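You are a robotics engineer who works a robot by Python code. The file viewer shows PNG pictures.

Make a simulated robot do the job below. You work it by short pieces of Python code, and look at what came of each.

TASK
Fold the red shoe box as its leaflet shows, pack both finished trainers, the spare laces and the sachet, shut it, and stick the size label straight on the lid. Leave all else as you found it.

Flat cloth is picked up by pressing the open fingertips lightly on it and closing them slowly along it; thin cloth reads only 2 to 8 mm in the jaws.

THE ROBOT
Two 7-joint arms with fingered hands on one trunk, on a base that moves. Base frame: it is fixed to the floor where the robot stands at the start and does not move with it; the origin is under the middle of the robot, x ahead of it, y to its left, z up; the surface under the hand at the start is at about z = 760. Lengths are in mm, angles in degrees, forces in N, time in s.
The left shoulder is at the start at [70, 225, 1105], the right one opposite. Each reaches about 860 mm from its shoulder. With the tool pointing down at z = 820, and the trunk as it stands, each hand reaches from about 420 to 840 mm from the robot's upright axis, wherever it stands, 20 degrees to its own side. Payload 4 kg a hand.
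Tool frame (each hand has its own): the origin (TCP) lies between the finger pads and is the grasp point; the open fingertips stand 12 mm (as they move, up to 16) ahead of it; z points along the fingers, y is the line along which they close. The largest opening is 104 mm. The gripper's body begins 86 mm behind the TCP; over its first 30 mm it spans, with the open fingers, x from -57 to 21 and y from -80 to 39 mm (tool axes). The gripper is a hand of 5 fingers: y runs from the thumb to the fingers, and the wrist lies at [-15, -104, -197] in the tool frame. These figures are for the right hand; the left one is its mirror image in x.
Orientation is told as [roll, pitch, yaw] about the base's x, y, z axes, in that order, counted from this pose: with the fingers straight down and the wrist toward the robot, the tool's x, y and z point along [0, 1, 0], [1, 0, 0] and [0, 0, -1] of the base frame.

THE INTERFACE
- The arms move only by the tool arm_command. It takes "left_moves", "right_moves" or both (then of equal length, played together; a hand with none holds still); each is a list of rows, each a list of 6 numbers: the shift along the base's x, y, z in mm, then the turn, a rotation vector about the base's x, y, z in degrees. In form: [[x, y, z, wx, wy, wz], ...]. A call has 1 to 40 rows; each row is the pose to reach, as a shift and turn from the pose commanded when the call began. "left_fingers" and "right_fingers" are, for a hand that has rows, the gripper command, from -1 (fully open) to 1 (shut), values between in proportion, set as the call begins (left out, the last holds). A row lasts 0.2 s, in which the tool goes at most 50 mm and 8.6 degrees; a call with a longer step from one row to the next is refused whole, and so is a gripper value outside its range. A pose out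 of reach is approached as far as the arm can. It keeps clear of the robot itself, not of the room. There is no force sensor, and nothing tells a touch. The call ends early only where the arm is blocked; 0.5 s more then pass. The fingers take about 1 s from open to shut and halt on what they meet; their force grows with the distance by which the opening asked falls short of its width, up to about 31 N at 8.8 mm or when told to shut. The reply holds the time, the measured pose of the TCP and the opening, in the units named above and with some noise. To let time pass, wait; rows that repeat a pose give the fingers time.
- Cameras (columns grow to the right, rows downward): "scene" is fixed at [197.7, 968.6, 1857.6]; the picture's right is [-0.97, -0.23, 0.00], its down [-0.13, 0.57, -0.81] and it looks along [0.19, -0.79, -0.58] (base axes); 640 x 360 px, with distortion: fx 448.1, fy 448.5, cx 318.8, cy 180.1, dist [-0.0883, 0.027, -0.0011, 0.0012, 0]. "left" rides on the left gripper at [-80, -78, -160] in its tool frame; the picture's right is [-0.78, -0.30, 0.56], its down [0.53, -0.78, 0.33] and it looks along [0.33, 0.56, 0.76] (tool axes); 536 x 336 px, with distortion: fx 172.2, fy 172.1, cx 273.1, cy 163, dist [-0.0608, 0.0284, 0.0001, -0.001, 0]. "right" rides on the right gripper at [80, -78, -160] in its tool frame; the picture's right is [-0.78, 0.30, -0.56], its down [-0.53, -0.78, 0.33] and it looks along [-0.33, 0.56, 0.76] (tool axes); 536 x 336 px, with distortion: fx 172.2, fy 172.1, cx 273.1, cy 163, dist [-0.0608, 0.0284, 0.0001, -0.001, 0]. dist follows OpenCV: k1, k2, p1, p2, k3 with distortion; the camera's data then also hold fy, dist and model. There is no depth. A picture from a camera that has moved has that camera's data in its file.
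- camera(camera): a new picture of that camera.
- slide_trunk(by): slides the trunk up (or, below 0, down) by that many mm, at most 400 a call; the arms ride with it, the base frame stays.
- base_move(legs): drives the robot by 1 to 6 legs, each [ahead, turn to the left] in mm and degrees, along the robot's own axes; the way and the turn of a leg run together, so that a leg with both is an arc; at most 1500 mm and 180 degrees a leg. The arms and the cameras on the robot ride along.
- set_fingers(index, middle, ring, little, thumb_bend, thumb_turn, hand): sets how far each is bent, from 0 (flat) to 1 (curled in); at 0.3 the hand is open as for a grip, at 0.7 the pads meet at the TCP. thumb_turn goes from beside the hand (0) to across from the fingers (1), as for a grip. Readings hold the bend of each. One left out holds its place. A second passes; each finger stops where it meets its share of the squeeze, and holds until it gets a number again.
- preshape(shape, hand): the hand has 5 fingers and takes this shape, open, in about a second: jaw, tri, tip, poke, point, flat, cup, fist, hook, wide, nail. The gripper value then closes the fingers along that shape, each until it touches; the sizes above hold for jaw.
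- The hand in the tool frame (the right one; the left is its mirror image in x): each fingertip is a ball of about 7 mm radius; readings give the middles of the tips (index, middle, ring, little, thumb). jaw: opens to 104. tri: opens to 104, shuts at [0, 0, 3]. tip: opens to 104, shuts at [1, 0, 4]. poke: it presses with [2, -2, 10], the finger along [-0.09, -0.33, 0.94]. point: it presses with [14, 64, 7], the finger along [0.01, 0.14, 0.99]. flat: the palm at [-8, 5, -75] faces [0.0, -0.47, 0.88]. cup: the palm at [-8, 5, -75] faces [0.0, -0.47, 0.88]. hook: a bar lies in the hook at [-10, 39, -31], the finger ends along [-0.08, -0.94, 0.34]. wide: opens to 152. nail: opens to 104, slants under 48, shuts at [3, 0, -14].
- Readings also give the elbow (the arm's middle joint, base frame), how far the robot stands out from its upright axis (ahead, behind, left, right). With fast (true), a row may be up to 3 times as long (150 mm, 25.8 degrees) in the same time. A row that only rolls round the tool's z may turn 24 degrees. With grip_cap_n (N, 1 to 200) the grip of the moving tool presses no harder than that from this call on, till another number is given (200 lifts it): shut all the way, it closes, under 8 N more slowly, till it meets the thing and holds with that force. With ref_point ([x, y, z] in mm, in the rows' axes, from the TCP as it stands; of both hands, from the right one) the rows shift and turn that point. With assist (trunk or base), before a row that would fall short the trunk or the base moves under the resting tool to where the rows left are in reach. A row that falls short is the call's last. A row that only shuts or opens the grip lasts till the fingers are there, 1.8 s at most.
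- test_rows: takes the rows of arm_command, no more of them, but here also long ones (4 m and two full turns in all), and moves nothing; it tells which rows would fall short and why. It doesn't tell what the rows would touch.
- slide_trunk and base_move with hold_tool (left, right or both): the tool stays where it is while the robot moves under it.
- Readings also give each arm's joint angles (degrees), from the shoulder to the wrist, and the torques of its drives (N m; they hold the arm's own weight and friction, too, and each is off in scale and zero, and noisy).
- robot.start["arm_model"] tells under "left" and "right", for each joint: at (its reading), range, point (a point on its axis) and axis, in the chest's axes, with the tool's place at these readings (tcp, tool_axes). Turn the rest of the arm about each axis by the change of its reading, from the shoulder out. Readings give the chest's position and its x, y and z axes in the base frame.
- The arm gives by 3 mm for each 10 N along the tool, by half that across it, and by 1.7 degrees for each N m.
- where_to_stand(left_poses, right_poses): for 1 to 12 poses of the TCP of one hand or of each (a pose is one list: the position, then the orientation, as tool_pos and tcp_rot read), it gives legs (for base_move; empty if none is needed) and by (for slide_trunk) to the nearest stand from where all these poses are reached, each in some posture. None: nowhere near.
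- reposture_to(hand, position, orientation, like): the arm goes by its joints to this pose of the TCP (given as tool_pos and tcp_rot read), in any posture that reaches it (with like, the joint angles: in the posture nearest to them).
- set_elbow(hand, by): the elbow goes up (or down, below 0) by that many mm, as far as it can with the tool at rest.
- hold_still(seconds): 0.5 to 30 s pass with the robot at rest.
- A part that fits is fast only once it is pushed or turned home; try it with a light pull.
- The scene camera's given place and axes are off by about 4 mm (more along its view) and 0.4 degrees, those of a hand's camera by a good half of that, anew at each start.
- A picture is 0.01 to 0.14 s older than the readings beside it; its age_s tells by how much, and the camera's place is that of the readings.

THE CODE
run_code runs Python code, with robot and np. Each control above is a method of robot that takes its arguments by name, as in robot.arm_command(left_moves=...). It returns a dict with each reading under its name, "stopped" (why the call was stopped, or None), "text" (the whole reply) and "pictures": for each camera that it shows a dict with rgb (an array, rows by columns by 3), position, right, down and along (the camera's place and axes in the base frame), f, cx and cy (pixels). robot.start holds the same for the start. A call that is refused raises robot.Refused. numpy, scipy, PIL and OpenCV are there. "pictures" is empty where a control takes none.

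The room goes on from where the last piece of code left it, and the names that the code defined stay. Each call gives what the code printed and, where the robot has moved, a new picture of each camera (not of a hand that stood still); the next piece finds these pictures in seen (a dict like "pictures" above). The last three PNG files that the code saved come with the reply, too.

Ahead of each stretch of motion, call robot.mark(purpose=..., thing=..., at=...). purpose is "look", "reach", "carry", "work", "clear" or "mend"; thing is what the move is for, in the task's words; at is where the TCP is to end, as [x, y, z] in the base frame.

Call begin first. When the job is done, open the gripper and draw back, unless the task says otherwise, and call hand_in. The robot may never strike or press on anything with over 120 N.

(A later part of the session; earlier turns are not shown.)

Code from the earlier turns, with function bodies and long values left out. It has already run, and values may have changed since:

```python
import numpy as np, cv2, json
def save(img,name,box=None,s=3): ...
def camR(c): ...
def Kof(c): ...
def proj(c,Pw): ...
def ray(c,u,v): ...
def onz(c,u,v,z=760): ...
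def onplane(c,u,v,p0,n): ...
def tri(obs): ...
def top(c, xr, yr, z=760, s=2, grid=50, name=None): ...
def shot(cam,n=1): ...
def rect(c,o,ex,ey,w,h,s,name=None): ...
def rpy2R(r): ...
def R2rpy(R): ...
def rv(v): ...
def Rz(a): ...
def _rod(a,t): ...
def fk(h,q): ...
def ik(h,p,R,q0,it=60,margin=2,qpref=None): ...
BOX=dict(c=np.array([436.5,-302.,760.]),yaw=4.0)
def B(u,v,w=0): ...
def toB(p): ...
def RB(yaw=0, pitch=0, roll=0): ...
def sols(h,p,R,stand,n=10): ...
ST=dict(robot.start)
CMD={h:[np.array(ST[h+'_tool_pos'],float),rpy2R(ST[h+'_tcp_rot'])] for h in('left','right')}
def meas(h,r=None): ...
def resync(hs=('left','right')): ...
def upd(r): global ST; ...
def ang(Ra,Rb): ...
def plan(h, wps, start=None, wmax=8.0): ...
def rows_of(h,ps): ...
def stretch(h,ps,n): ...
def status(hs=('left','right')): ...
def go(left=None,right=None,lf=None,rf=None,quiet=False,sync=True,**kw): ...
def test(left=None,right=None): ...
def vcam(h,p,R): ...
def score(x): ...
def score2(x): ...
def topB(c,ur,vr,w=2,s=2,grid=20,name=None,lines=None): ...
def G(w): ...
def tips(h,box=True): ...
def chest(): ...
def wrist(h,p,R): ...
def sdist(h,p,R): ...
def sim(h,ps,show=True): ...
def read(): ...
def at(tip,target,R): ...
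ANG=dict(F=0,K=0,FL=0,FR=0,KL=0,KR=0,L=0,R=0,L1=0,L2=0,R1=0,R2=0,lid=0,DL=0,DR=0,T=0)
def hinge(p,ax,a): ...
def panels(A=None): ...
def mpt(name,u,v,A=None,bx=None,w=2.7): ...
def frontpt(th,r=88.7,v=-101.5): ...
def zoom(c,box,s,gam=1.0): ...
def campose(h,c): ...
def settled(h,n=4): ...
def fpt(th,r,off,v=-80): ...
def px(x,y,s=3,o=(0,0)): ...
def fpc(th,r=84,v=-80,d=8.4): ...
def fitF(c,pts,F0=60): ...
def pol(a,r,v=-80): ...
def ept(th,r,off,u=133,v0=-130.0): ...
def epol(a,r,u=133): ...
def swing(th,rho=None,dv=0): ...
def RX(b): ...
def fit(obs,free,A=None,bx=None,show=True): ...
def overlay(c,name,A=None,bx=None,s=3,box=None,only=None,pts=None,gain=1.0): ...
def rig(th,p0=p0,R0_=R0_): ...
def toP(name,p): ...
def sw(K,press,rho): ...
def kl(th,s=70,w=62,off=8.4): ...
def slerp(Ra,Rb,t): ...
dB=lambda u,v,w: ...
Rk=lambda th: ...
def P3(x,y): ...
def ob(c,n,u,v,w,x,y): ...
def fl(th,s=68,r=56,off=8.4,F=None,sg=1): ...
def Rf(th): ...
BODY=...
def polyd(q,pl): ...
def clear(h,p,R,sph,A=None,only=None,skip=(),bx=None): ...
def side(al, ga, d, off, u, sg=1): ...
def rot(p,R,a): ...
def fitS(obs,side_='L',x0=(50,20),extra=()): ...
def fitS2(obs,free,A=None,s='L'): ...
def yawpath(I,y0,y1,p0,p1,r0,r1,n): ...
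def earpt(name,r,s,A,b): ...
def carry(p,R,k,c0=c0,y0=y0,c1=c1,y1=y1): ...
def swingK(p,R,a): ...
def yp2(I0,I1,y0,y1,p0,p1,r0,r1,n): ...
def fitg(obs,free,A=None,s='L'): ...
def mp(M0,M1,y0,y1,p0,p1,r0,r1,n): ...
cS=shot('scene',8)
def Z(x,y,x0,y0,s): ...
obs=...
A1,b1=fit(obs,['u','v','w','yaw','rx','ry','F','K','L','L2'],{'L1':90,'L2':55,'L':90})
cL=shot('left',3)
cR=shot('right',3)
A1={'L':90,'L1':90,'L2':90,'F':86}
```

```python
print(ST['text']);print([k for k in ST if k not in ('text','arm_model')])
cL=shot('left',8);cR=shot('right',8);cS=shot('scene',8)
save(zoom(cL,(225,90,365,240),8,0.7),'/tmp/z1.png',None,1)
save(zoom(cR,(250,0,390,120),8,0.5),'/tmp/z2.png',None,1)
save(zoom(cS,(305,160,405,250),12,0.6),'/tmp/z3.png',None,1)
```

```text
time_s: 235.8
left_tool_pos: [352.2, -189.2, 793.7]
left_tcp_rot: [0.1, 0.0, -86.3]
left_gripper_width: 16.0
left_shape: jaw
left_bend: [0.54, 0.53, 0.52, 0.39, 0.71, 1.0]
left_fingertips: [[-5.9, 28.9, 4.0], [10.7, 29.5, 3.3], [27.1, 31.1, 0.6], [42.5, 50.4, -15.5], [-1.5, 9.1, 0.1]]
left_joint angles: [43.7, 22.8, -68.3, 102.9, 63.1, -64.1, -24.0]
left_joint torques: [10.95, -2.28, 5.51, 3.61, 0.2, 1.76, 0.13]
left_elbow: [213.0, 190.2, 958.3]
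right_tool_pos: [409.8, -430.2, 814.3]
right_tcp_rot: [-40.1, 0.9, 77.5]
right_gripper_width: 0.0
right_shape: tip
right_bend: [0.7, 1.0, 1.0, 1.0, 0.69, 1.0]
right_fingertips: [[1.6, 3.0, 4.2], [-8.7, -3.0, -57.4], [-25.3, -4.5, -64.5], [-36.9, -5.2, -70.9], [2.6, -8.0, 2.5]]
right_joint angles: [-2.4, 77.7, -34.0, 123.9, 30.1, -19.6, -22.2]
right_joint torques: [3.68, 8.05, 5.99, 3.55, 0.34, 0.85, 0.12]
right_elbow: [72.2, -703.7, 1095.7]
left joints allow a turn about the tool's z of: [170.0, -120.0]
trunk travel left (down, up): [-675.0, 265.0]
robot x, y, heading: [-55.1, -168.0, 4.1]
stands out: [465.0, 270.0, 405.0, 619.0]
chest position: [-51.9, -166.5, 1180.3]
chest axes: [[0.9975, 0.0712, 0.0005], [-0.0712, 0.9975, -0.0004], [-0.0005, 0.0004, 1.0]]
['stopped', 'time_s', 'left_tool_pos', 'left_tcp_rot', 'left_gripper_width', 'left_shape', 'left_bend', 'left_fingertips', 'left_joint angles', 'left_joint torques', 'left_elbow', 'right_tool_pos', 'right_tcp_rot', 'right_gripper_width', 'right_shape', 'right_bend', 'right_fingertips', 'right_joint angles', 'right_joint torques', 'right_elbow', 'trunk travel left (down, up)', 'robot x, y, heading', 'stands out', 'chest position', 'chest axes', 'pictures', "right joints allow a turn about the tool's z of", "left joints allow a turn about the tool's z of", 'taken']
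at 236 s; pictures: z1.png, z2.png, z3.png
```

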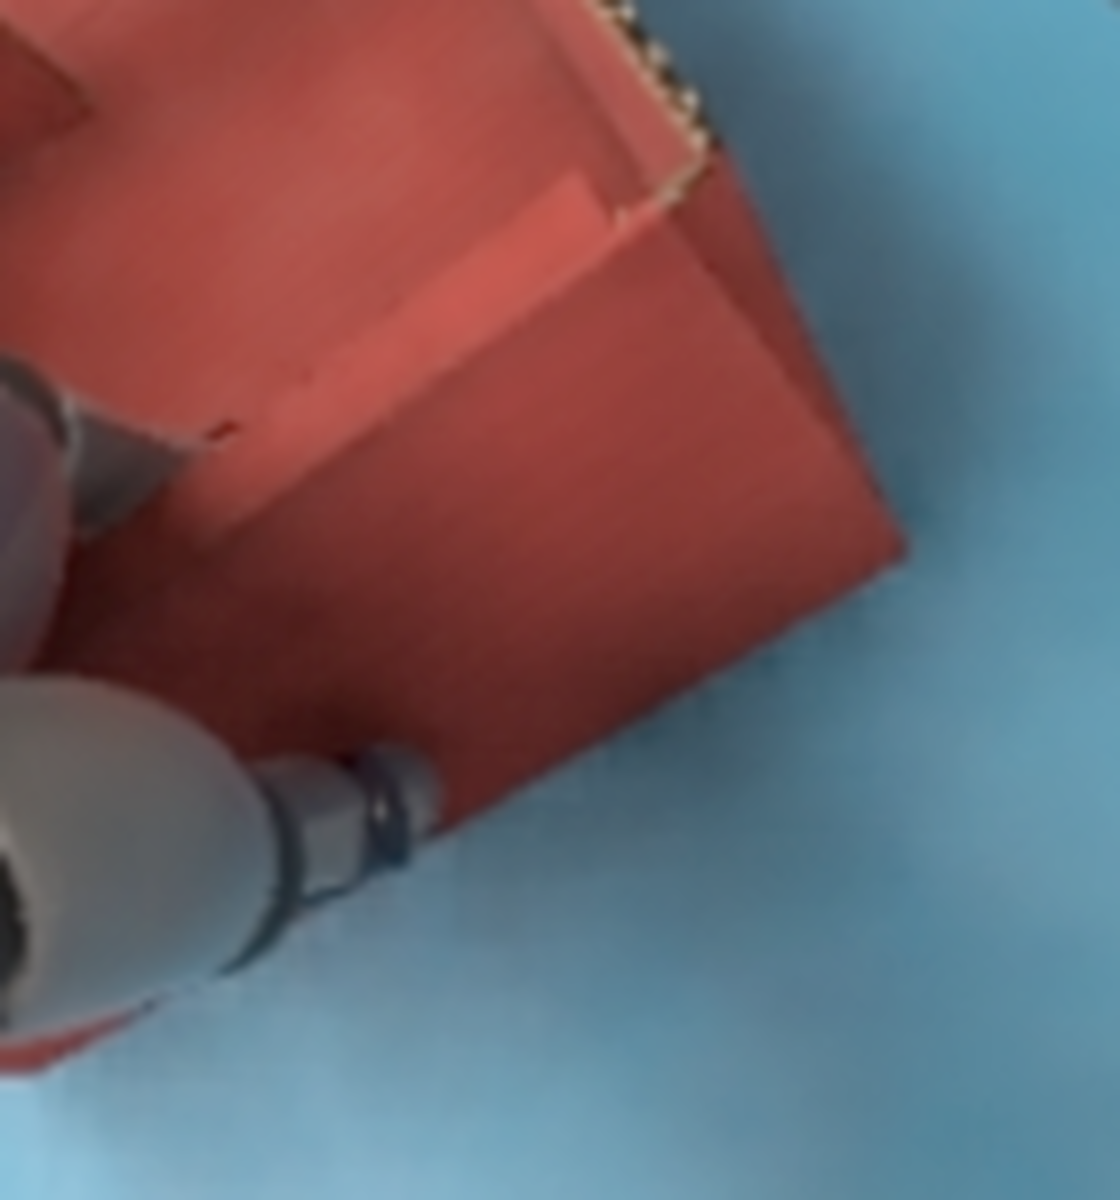

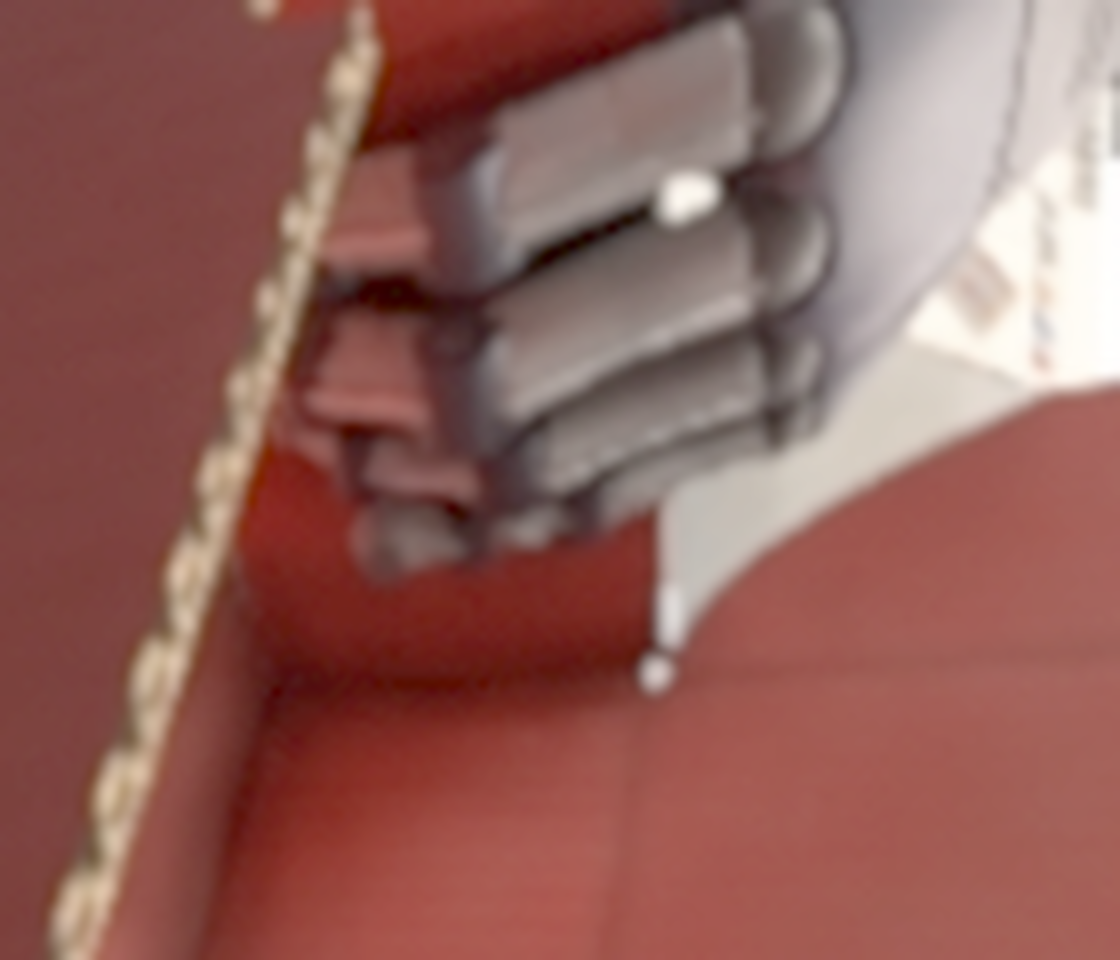

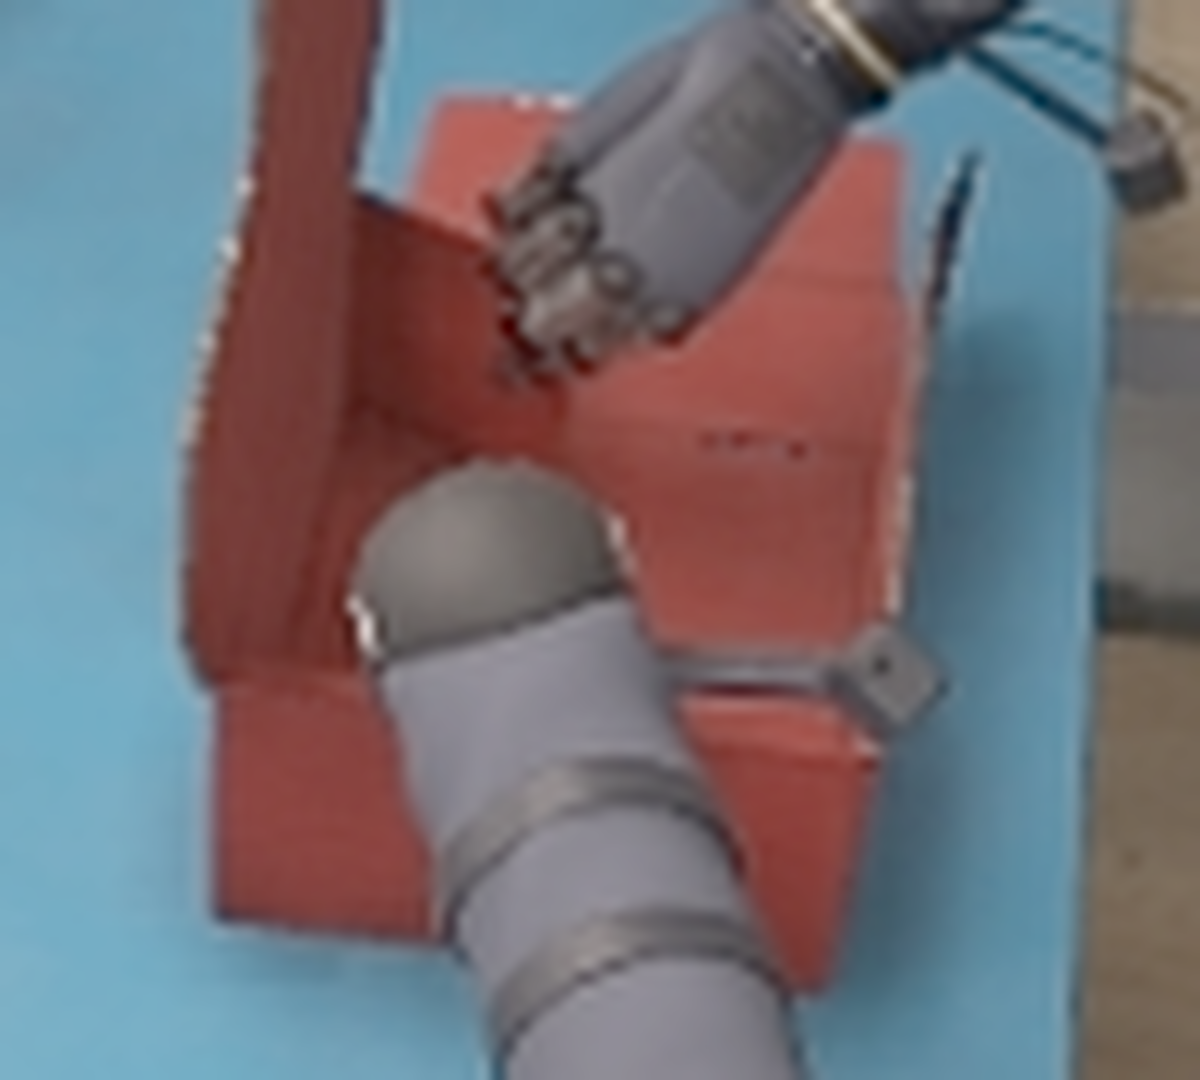

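```python
import linecache
ks=[k for k in linecache.cache if not k.endswith('.py')]
print(len(ks),ks[:3],ks[-3:])
SRC=[''.join(linecache.cache[k][2]) for k in ks]
for i,s in enumerate(SRC):
    if 'robot.mark' in s and i>45 and i<92: 
        j=s.index('robot.mark');print(i,len(s),s[j:j+110].split('\n')[0])
```

```text
142 ['code0', 'code1', 'code2'] ['code139', 'code140', 'code141']
46 844 robot.mark(purpose='work',thing='back wall of the red shoe box',at=B(35,-123,70).round().tolist())
48 574 robot.mark(purpose='mend',thing='red shoe box blank',at=pR[-1][0].round().tolist())
50 730 robot.mark(purpose='mend',thing='back right ear of the red shoe box',at=B(146,-123,76).round().tolist())
51 464 robot.mark(purpose='work',thing='back wall of the red shoe box',at=B(42,-121,72).round().tolist())
53 703 robot.mark(purpose='work',thing='back wall of the red shoe box',at=pR[-1][0].round().tolist())
58 300 robot.mark(purpose='work',thing='red shoe box: back wall up',at=ps[-1][0].round().tolist())
61 594 robot.mark(purpose='reach',thing='red shoe box: back left ear',at=at(IX,B(106,215,62),RA).round().tolist())
63 411 robot.mark(purpose='work',thing='red shoe box: back left ear in',at=at(IX,kl(165,72,60),Rk(165)).round().tolis
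67 345 robot.mark(purpose='reach',thing='red shoe box: front left ear',at=p5[-1][0].round().tolist())
68 623 robot.mark(purpose='work',thing='red shoe box: front left ear in',at=p6[-1][0].round().tolist())
70 583 robot.mark(purpose='clear',thing='red shoe box: front left ear',at=pb[-1][0].round().tolist())
77 607 robot.mark(purpose='reach',thing='red shoe box: left side wall',at=lift[0][0].round().tolist())
78 491 robot.mark(purpose='work',thing='red shoe box: left side wall up',at=lift[-1][0].round().tolist())
82 282 robot.mark(purpose='mend',thing='red shoe box: left side wall up',at=arc[-1][0].round().tolist())
86 564 robot.mark(purpose='mend',thing='red shoe box: turn its left side wall out over the table edge',at=dl[-1][0].r
88 543 robot.mark(purpose='reach',thing='red shoe box: left side wall',at=p7[-1][0].round().tolist())
89 632 robot.mark(purpose='work',thing='red shoe box: left side wall up',at=arc[-1][0].round().tolist())
at 236 s; pictures: none, as the robot has not moved
```

```python
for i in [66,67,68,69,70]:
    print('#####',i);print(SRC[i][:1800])
obs=[(cL,'base',-92,134,0)+Z(908,548,225,90,8),(cL,'L',-92,225,0)+Z(665,215,225,90,8),(cL,'F',-183,131,0)+Z(722,148,225,90,8),
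ob(cL,'R2',-86,-322,2.7,749,97),ob(cL,'K',183,-122,2.7,527,277),ob(cL,'base',92,134,0,688,673),
ob(cR,'base',92,-133,2.7,741,660),ob(cR,'lid',362,122,2.7,1400,228),ob(cR,'F',-183,-130.5,1.4,680,683),(cR,'K',183,126,2.7)+Z(657,672,250,0,8)]
A1,b1=fit(obs,['u','v','yaw','F','K','L'],{'L1':90,'L2':90,'L':90})
```

```text
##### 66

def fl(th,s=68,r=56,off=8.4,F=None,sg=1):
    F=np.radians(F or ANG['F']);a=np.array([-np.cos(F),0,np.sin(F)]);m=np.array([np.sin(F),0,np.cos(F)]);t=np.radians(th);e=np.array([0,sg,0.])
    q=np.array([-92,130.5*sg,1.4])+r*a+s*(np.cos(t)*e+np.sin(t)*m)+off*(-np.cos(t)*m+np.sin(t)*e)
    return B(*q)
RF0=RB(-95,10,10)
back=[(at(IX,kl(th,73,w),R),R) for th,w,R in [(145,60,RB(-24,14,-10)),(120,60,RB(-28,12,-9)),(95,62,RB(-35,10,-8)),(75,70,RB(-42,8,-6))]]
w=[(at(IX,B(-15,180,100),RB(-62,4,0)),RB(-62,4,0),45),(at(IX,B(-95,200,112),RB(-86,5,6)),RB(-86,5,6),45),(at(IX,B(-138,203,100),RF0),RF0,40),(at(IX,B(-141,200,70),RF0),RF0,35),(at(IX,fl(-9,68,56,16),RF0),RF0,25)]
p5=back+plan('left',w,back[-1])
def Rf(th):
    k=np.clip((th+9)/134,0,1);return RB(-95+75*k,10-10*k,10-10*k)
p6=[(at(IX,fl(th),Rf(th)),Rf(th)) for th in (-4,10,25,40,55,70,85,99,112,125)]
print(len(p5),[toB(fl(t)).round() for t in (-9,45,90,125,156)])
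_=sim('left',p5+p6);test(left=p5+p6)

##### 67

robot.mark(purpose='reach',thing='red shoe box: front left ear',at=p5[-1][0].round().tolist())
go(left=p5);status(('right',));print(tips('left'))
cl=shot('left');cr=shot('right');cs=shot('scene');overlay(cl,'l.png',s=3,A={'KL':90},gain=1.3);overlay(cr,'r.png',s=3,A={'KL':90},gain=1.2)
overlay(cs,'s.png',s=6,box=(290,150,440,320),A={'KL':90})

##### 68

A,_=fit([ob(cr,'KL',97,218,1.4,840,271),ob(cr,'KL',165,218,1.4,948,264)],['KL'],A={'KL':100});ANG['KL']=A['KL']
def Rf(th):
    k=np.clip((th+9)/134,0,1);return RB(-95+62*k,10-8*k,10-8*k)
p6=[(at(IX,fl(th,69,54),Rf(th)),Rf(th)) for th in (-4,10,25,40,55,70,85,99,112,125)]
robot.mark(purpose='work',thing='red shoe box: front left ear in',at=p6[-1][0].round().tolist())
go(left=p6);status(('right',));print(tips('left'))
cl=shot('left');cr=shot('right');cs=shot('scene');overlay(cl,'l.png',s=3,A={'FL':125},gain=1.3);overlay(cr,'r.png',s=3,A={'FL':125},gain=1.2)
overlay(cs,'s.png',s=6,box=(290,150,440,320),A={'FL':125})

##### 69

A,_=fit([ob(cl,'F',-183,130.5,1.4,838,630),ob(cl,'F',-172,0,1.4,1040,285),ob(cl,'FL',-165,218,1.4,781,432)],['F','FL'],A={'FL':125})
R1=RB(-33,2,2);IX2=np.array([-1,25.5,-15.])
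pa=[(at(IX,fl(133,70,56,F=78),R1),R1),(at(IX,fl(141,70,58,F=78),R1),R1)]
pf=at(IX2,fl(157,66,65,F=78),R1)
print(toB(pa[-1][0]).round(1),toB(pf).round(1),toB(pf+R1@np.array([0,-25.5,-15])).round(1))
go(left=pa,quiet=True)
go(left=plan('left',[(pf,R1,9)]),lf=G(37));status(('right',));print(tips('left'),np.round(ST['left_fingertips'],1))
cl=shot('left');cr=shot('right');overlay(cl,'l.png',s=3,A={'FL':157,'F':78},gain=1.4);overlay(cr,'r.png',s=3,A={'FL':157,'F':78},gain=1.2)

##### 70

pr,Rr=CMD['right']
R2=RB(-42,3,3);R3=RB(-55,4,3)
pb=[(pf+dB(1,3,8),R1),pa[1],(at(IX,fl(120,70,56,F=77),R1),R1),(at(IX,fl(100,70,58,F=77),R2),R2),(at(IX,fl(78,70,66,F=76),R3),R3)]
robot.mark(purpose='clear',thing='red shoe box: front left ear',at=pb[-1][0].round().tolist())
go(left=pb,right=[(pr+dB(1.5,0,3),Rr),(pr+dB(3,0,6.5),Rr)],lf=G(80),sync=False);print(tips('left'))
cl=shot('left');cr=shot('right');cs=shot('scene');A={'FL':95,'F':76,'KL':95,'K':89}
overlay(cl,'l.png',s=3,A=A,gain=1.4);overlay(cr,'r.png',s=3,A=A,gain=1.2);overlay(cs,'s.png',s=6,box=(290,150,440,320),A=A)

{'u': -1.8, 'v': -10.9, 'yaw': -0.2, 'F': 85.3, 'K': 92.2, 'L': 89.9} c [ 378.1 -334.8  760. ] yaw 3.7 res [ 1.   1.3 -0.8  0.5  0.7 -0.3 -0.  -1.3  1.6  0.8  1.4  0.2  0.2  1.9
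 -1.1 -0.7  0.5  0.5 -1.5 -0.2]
at 236 s; pictures: none, as the robot has not moved
```

```python
BOX.update(c=b1['c'].copy(),yaw=b1['yaw']);ANG.update(F=85.3,K=88,L=90,L1=90,L2=90,FL=90,KL=90,KR=92)
cA=BOX['c'].copy();cB=cA+np.array([0,125.,0])
pl,Rl=CMD['left'];pr,Rr=CMD['right']
L0=[(pl+np.array([0,32*k,3*min(1,2*k)]),Rl) for k in(0.3,0.65,1)]
R0=[(pr+dB(3,0,5)*k,Rr) for k in(0.3,0.65,1)]
BOX['c']=cB
IXR=np.array([0.7,46.5,3.6]);RE=RB(60,6,0)
w=[(R0[-1][0]+np.array([0,-3,45]),RB(72,30,0),24),(at(IXR,B(-60,-190,122),RB(66,15,0)),RB(66,15,0),40),(at(IXR,B(-128,-198,112),RE),RE,35),(at(IXR,B(-140,-199,85),RE),RE,30),(at(IXR,fl(-9,68,56,18,sg=-1),RE),RE,25)]
R1=plan('right',w,R0[-1])
L1=plan('left',[(pl+np.array([0,125,3]),Rl,19)],L0[-1])
def Rf(th):
    k=np.clip((th+9)/174,0,1);return RB(60-15*k,6-4*k,0)
R2=[(at(IXR,fl(th,68,55,sg=-1),Rf(th)),Rf(th)) for th in (-4,12,30,50,70,90,110,128,144,156,165)]
print(len(L1),len(R1))
TIPS={'i':(0.7,46.5,3.6,7),'t':(0,-46.5,2,7),'t2':(0,-52,-25,10),'c1':(-9,30,-48,10),'c2':(-26,28,-54,10)}
for i,(p,R) in enumerate(R1):
    bx=dict(BOX);bx['c']=cA+(L1[min(i,len(L1)-1)][0]-pl)*[1,1,0]
    print(i,clear('right',p,R,{**BODY,**TIPS},bx=bx,skip=('base','R','R2')),end=' ')
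print()
for th,(p,R) in zip((-4,12,30,50,70,90,110,128,144,156,165),R2):
    print(th,clear('right',p,R,{**BODY,**{k:v for k,v in TIPS.items() if k!='i'}},{'FR':th},skip=('base','R','R2')),clear('right',p,R,{'i':TIPS['i']},{'FR':th},skip=('base','R','R2','FR')),end=' ')
print()
_=sim('right',R0+R1+R2);_=sim('left',L0+L1)
r=test(right=R0+R1+R2)
BOX['c']=cA
```

```text
5 16
0 (15, 'i', 'KR') 1 (-4, 'i', 'KR') 2 (7, 'i', 'KR') 3 (27, 'i', 'KR') 4 (49, 'i', 'KR') 5 (54, 'i', 'KR') 6 (55, 'c2', 'DR') 7 (66, 'i', 'KR') 8 (67, 't', 'FR') 9 (52, 'i', 'FR') 10 (34, 'i', 'FR') 11 (22, 'i', 'FR') 12 (25, 'i', 'FR') 13 (22, 'i', 'FR') 14 (16, 'i', 'FR') 15 (10, 'i', 'FR') 
-4 (20, 'c1', 'FR') (60, 'i', 'F') 12 (21, 'c1', 'FR') (60, 'i', 'F') 30 (24, 'c1', 'FR') (60, 'i', 'F') 50 (26, 'c1', 'FR') (60, 'i', 'F') 70 (27, 'c1', 'FR') (46, 'i', 'KR') 90 (25, 'c1', 'FR') (29, 'i', 'KR') 110 (23, 'c1', 'FR') (30, 'i', 'KR') 128 (20, 'c1', 'FR') (47, 'i', 'KR') 144 (16, 't', 'F') (38, 'i', 'F') 156 (14, 'c1', 'FR') (27, 'i', 'F') 165 (12, 'c1', 'FR') (17, 'i', 'F') 
(337, 0, [-2, 78, -34, 124, 31, -19, -22], [70, -705, 1102])
(349, 0, [11, 83, -46, 121, 58, -14, -39], [81, -709, 1127])
(402, 0, [15, 82, -44, 110, 135, -28, -99], [86, -708, 1129])
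(463, 0, [18, 76, -41, 95, 150, -52, -99], [100, -698, 1096])
(351, 0, [8, 101, -46, 121, 158, -28, -102], [64, -711, 1231])
(282, 0, [11, 113, -60, 135, 163, -14, -108], [44, -696, 1296])
(311, 0, [3, 103, -58, 129, 158, -10, -108], [64, -710, 1240])
(330, 0, [-24, 104, -25, 125, 147, -8, -87], [102, -704, 1237])
(315, 0, [-54, 118, 4, 128, 152, 9, -75], [194, -665, 1258])
(271, 0, [-64, 131, 11, 137, 161, 30, -72], [258, -616, 1260])
(251, 0, [-66, 143, 7, 141, 154, 42, -57], [298, -562, 1273])
(429, 0, [43, 24, -68, 103, 64, -64, -25], [210, 196, 961])
(425, 0, [43, 26, -67, 104, 65, -64, -26], [207, 205, 963])
(422, 0, [43, 28, -67, 105, 66, -64, -27], [202, 214, 965])
(417, 0, [43, 30, -66, 106, 68, -63, -29], [195, 228, 969])
(413, 0, [42, 33, -65, 107, 69, -63, -31], [187, 242, 974])
(410, 0, [42, 36, -65, 108, 71, -62, -33], [179, 256, 979])
(408, 0, [41, 39, -64, 108, 74, -62, -35], [171, 268, 984])
(406, 0, [41, 42, -63, 109, 76, -62, -38], [163, 280, 990])
(406, 0, [41, 42, -63, 109, 76, -62, -38], [163, 280, 990])
every row is in reach
right fingertips at the last pose, as now bent (base frame): [[282.0, -312.0, 816.0], [285.0, -326.0, 878.0], [296.0, -337.0, 885.0], [304.0, -346.0, 891.0], [275.0, -320.0, 818.0]]
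at 236 s; pictures: scene
```

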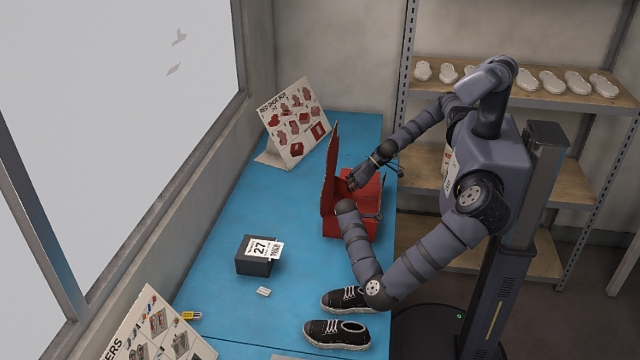

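```python
cB=cA+np.array([55,120.,0]);BOX['c']=cB
RE=RB(74,8,0)
w=[(R0[-1][0]+np.array([0,-3,50]),RB(74,28,0),26),(at(IXR,B(-110,-196,120),RB(74,14,0)),RB(74,14,0),30),(at(IXR,B(-138,-199,102),RE),RE,30),(at(IXR,B(-138,-199,76),RE),RE,30),(at(IXR,fl(-9,68,56,18,sg=-1),RE),RE,25)]
R1=plan('right',w,R0[-1])
L1=plan('left',[(pl+np.array([0,45,3]),Rl,19),(pl+np.array([8,62,3]),Rl,20),(pl+np.array([55,120,3]),Rl,26)],L0[-1])
def Rf(th):
    k=np.clip((th+9)/174,0,1);return RB(74-12*k,8-2*k,0)
ths=(-4,12,30,50,70,90,110,128,144,156,165)
R2=[(at(IXR,fl(th,68,55,sg=-1),Rf(th)),Rf(th)) for th in ths]
print(len(L1),len(R1))
for i,(p,R) in enumerate(R1):
    bx=dict(BOX);bx['c']=cA+(L1[min(i,len(L1)-1)][0]-pl)*[1,1,0]
    print(i,clear('right',p,R,{**BODY,**TIPS},bx=bx,skip=('base','R','R2')),end=' ')
print()
for th,(p,R) in zip(ths,R2):
    print(th,clear('right',p,R,{**BODY,**{k:v for k,v in TIPS.items() if k!='i'}},{'FR':th},skip=('base','R','R2')),end=' ')
print()
_=sim('right',R0+R1+R2);_=sim('left',L0+L1,show=False);print(_[-1])
r=test(right=R0+R1+R2);r=test(left=L0+L1)
BOX['c']=cA
```

```text
5 15
0 (20, 'i', 'KR') 1 (3, 'i', 'KR') 2 (2, 'i', 'KR') 3 (28, 'i', 'KR') 4 (56, 'i', 'KR') 5 (62, 'i', 'KR') 6 (69, 't', 'FR') 7 (54, 't', 'FR') 8 (37, 'i', 'FR') 9 (27, 'i', 'FR') 10 (22, 'i', 'FR') 11 (26, 'i', 'FR') 12 (20, 'i', 'FR') 13 (15, 'i', 'FR') 14 (10, 'i', 'FR') 
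-4 (18, 'c1', 'FR') 12 (20, 'c1', 'FR') 30 (23, 'c1', 'FR') 50 (26, 'c1', 'FR') 70 (28, 'c1', 'FR') 90 (28, 'c1', 'FR') 110 (26, 'c1', 'FR') 128 (24, 'c1', 'FR') 144 (20, 'c1', 'FR') 156 (16, 'c1', 'FR') 165 (14, 'c1', 'FR') 
(337, 0, [-2, 78, -34, 124, 31, -19, -22], [70, -705, 1102])
(348, 0, [11, 83, -46, 121, 58, -14, -40], [82, -709, 1127])
(401, 0, [17, 82, -44, 110, 132, -30, -95], [88, -708, 1129])
(462, 0, [21, 75, -41, 95, 146, -54, -95], [104, -698, 1096])
(384, 0, [12, 96, -45, 114, 147, -41, -96], [67, -714, 1202])
(370, 0, [8, 96, -46, 117, 139, -35, -92], [68, -714, 1203])
(396, 0, [9, 88, -43, 111, 129, -39, -85], [76, -713, 1156])
(417, 0, [18, 77, -41, 106, 113, -45, -67], [97, -701, 1102])
(392, 0, [25, 69, -46, 112, 94, -44, -43], [123, -684, 1068])
(346, 0, [23, 69, -50, 122, 75, -40, -23], [120, -682, 1062])
(335, 0, [22, 69, -50, 124, 72, -39, -19], [117, -684, 1063])
(456, 0, [45, 35, -62, 97, 80, -64, -44], [194, 253, 990])
every row is in reach
right fingertips at the last pose, as now bent (base frame): [[348.0, -324.0, 813.0], [352.0, -340.0, 874.0], [366.0, -348.0, 881.0], [377.0, -355.0, 887.0], [343.0, -334.0, 814.0]]
every row is in reach
left fingertips at the last pose, as now bent (base frame): [[404.0, -99.0, 792.0], [421.0, -99.0, 792.0], [437.0, -98.0, 795.0], [454.0, -116.0, 810.0], [407.0, -78.0, 795.0]]
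at 236 s; pictures: scene
```

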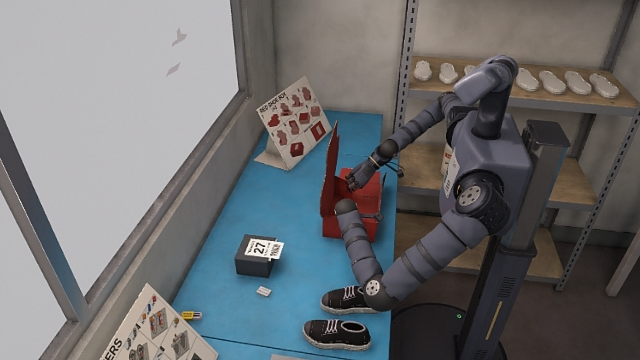

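```python
robot.mark(purpose='carry',thing='red shoe box',at=L1[-1][0].round().tolist())
go(L0,R0,quiet=True)
BOX['c']=cB
Ra=plan('right',w[:3]);
robot.mark(purpose='reach',thing='red shoe box: front right ear',at=Ra[-1][0].round().tolist())
go(L1,Ra,rf=G(80),sync=False)
print(ST['left_fingertips'],tips('left'),tips('right'))
cL=shot('left',3);cR=shot('right',3)
overlay(cL,'/tmp/l.png',gain=1.3);overlay(cR,'/tmp/r.png',gain=1.3)
```

```text
left box [-13.2 144.7  33.4] pos [410.6 -71.2 793.4] rpy [0.0, 0.0, -85.9] err [ 2.8 -2.1 -0.6] 0.2 w 15.6 q [45, 35, -62, 96, 79, -64, -44] elb [195, 252, 993]
right box [-149.3 -244.2   97.8] pos [ 299.9 -468.1  857.8] rpy [0.1, -8.0, 77.8] err [ 0.8 -0.2 -1.3] 0.1 w 80.7 q [12, 99, -48, 119, 140, -36, -91] elb [66, -715, 1222]
[[-5.9, 28.9, 4.0], [10.5, 28.5, 2.9], [27.3, 28.1, 0.5], [43.5, 42.1, -12.1], [-1.0, 9.6, -0.2]] [[-18.9 115.8  29.4]
 [ -2.5 116.3  30.5]
 [ 14.3 116.8  32.9]
 [ 30.6 102.9  45.5]
 [-14.1 135.1  33.6]] [[-136.1 -199.1  100.1]
 [-143.4 -256.7  143.7]
 [-129.7 -264.7  151.2]
 [-119.4 -270.1  158.7]
 [-161.1 -289.6   88.6]]
at 240 s; pictures: scene, right, left, l.png, r.png
```

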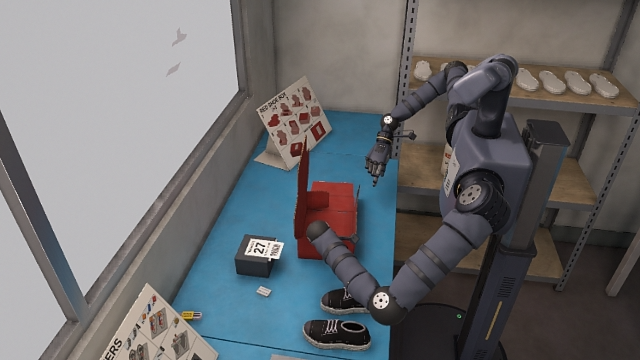

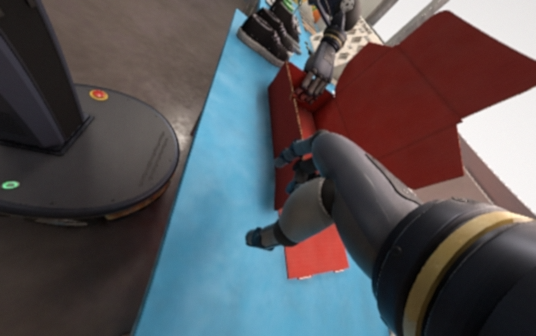

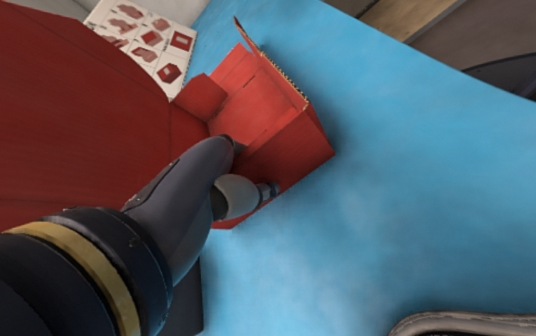

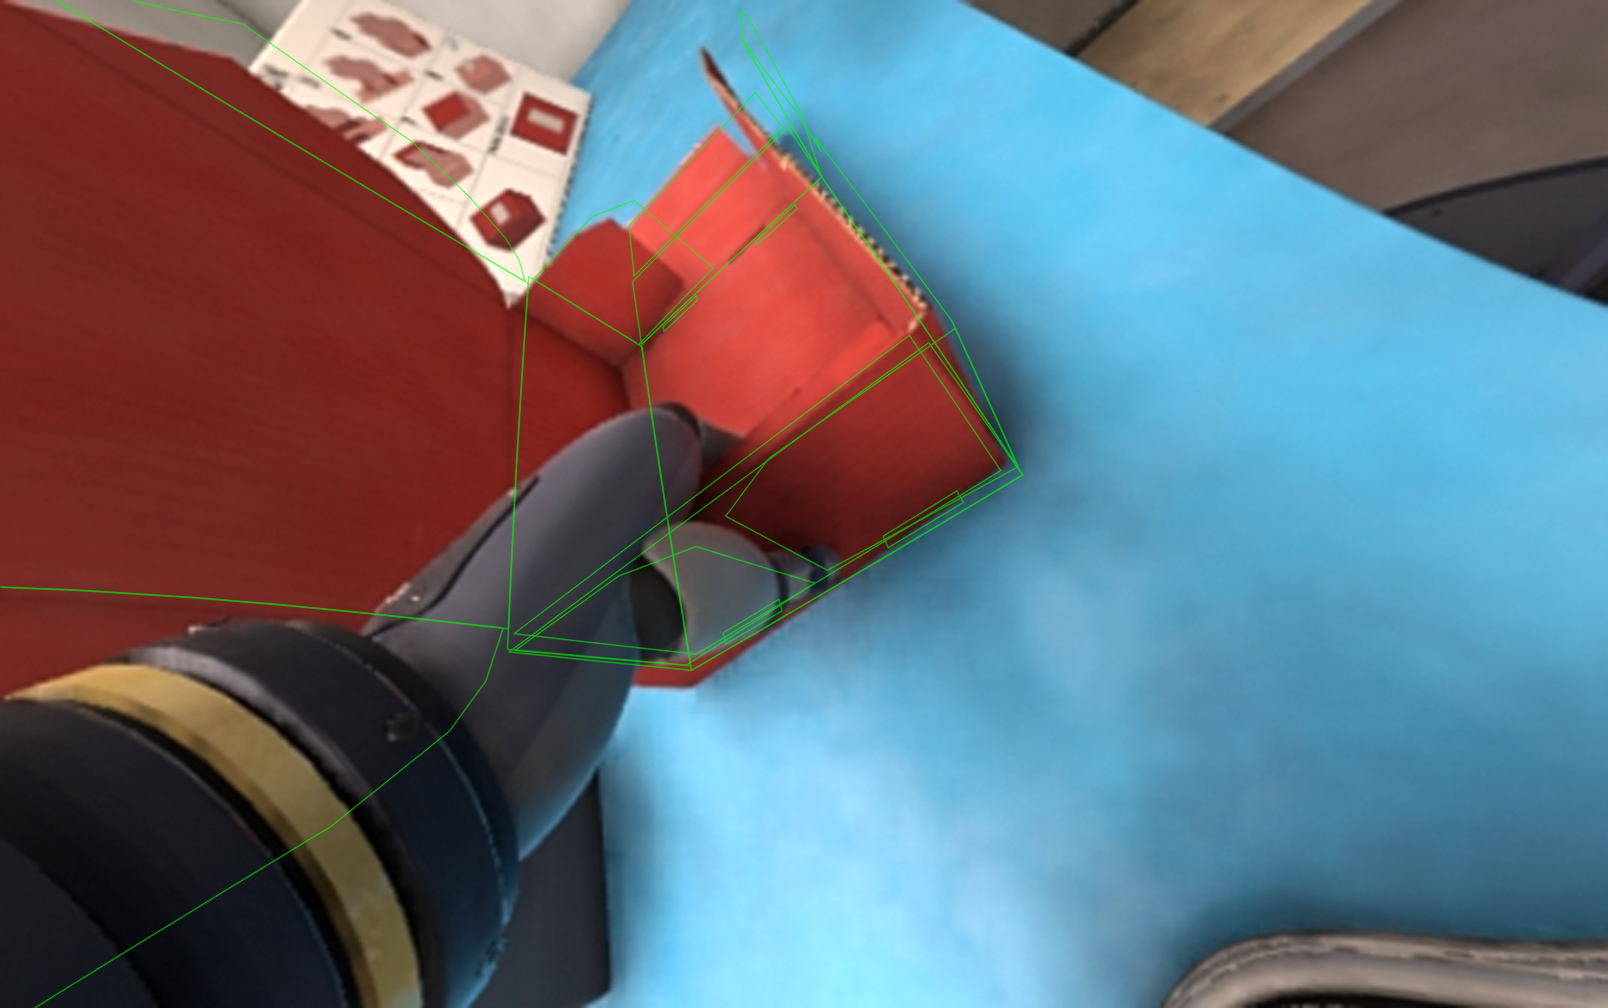

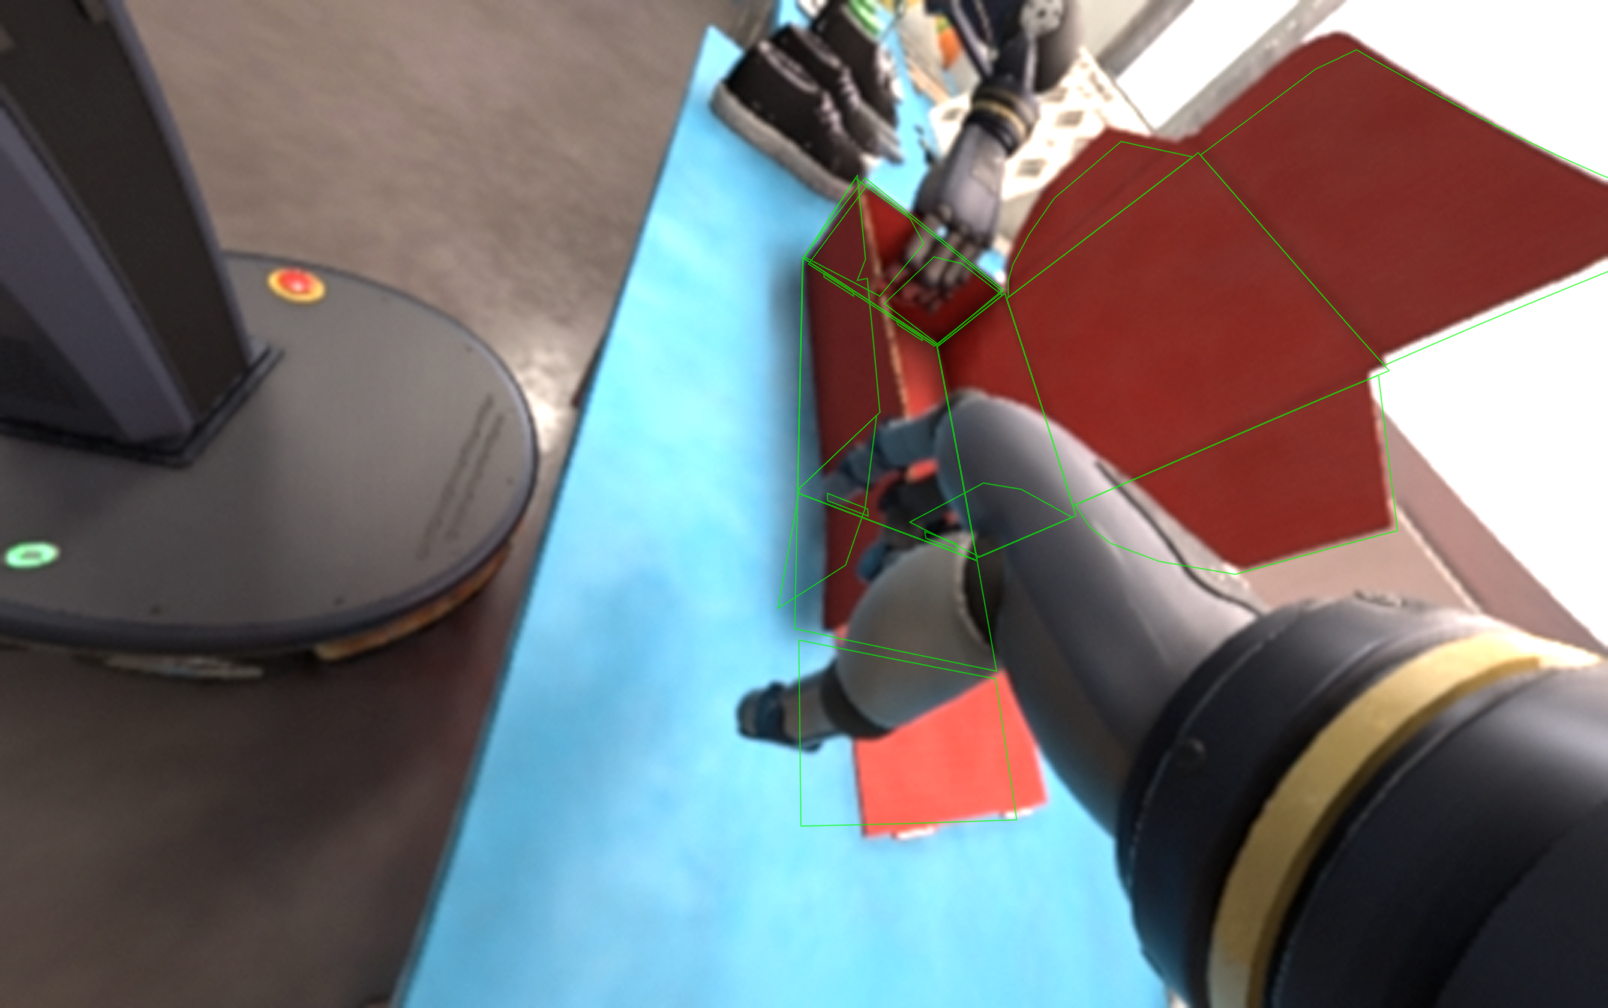

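```python
obs=[ob(cL,'base',-92,134,0,1005,461),ob(cL,'base',92,134,0,695,688),ob(cL,'F',-183,131,0,929,309),ob(cL,'R2',-86,-322,2.7,719,127),ob(cL,'K',183,-122,2.7,510,307),ob(cL,'FR',-165,-218,1.4,703,49),ob(cL,'KR',97,-218,1.4,683,287),ob(cL,'KR',165,-218,1.4,611,217),
ob(cR,'R2',-86,-322,1.4,864,836),ob(cR,'R2',86,-322,1.4,1048,802),ob(cR,'base',-92,134,0,803,256),ob(cR,'F',-183,131,1.4,859,190),ob(cR,'DR',328,-204,2.7,1396,529),ob(cR,'FR',-97,-218,1.4,824,627)]
A1,b1=fit(obs,['u','v','yaw','F','K','FR','KR'])
overlay(cL,'/tmp/l.png',A1,b1,gain=1.3);overlay(cR,'/tmp/r.png',A1,b1,gain=1.3)
```

```text
{'u': 13.3, 'v': 0.3, 'yaw': 5.0, 'F': 86.7, 'K': 89.8, 'FR': -9.5, 'KR': 80.7} c [ 446.3 -213.7  760. ] yaw 8.7 res [ 1.5  1.1 -0.3  0.  -0.6 -0.1  0.1 -1.1  0.1  0.9  1.8  1.3  1.3 -1.5
 -0.1  0.6  0.9  0.5  0.3  0.4  0.   2.7  0.9 -2.4  0.1 -1.  -0.   1.7]
at 240 s; pictures: l.png, r.png
```

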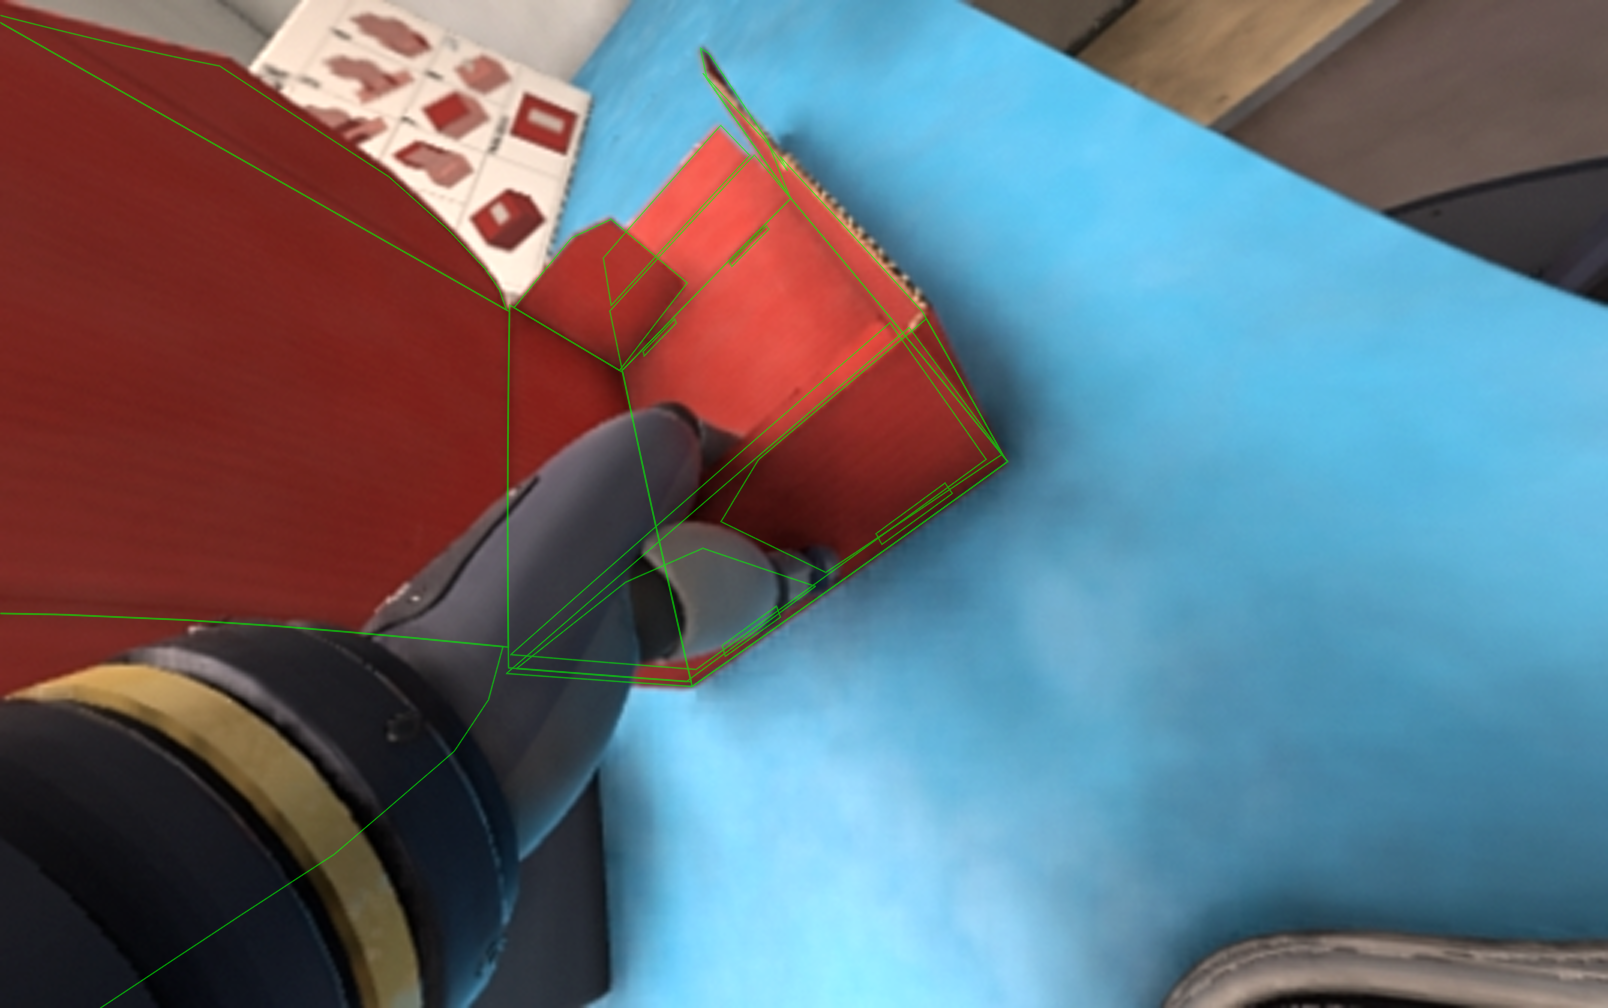

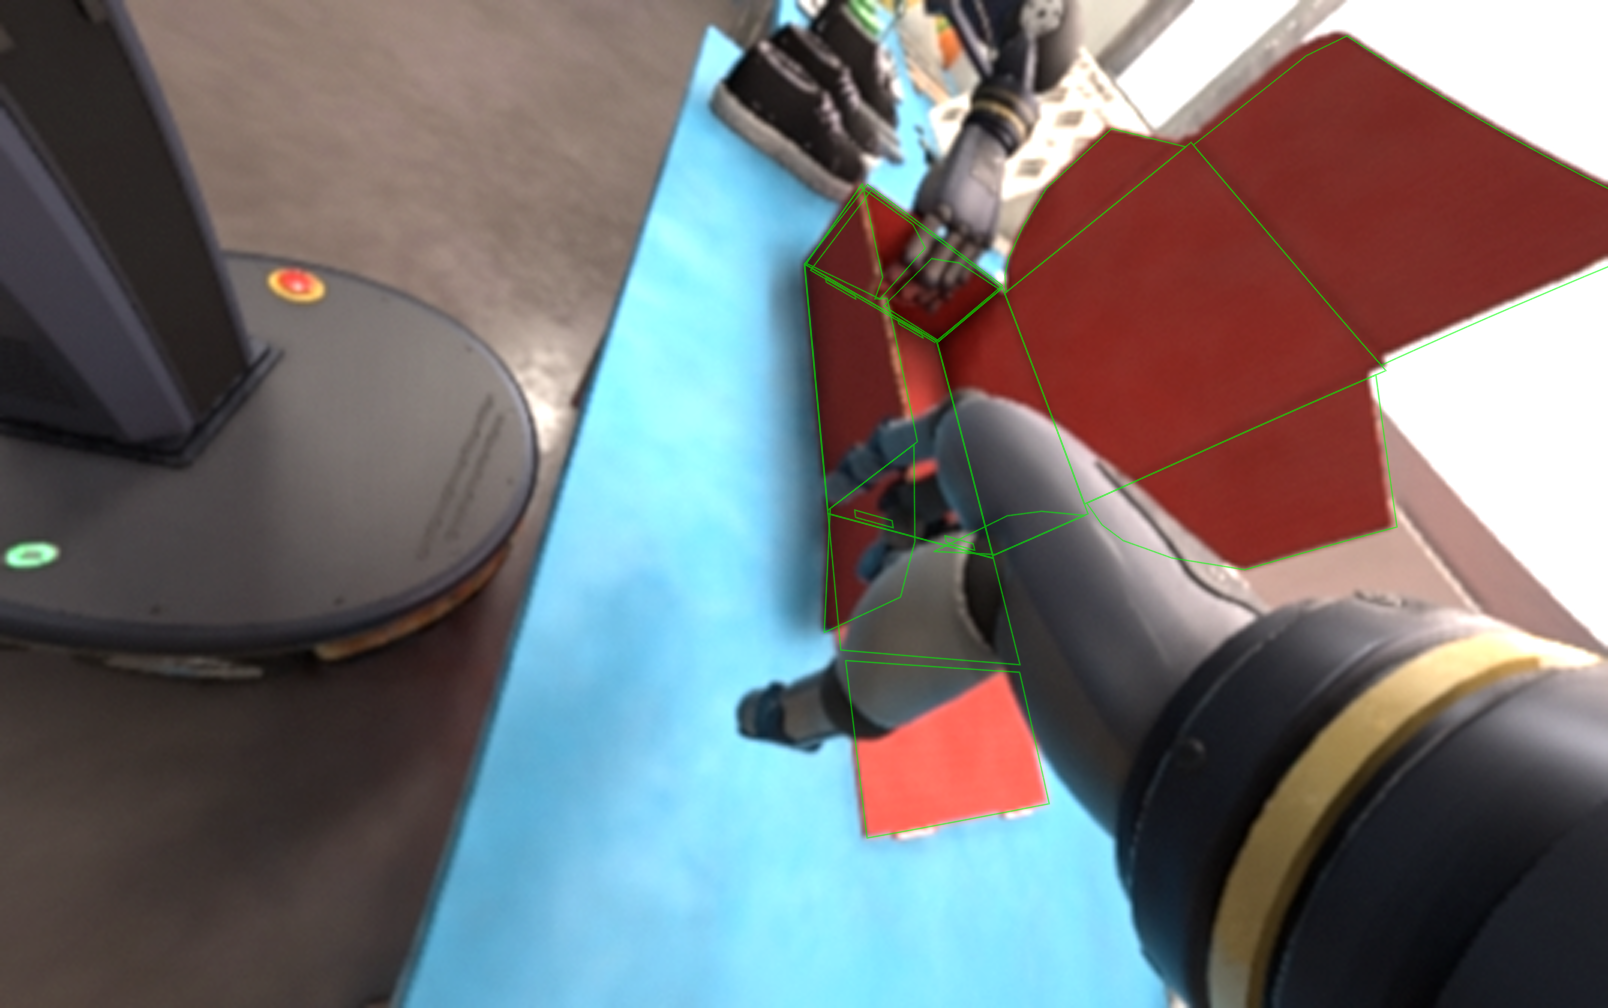

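```python
BOX.update(c=b1['c'].copy(),yaw=b1['yaw']);ANG.update(F=86.7,K=89.8,FR=-9.5,KR=81)
IXR=np.array(ST['right_fingertips'][0]);print(IXR)
RE=RB(70,8,0)
def Rf(th):
    k=np.clip((th+9)/174,0,1);return RB(70-12*k,8-2*k,0)
Ra=plan('right',[(at(IXR,B(-140,-198,72),RE),RE,28),(at(IXR,fl(-9,68,56,12,sg=-1),RE),RE,25)])
R2=[(at(IXR,fl(th,68,55,sg=-1),Rf(th)),Rf(th)) for th in (2,16,32,50,70,90,110,128,144,156,165)]
Lp=plan('left',[(CMD['left'][0]+np.array([0,0,-7]),None,3.5)])
robot.mark(purpose='work',thing='red shoe box: front right ear in',at=R2[-1][0].round().tolist())
go(Lp,Ra+R2,sync=False)
print(tips('right')[[0,4]])
cL=shot('left',3);cR=shot('right',3)
overlay(cL,'/tmp/l.png',{'FR':165},gain=1.3);overlay(cR,'/tmp/r.png',{'FR':165},gain=1.3)
```

```text
[-0.4 46.8  4.3]
left box [-14.  146.2  32.9] pos [410.3 -71.3 792.9] rpy [0.3, -0.4, -86.0] err [ 2.3 -2.4  5.9] 0.5 w 15.2 q [44, 35, -61, 96, 80, -64, -45] elb [192, 248, 989]
right box [ -96.6 -105.5   55.7] pos [ 366.9 -332.6  815.7] rpy [0.0, -6.2, 66.6] err [-1.8  1.1 -1.5] 0.2 w 79.7 q [25, 67, -51, 120, 77, -40, -24] elb [124, -677, 1061]
[[ -71.2  -65.9   56.5]
 [-120.7 -146.    48. ]]
at 243 s; pictures: scene, right, l.png, r.png
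```

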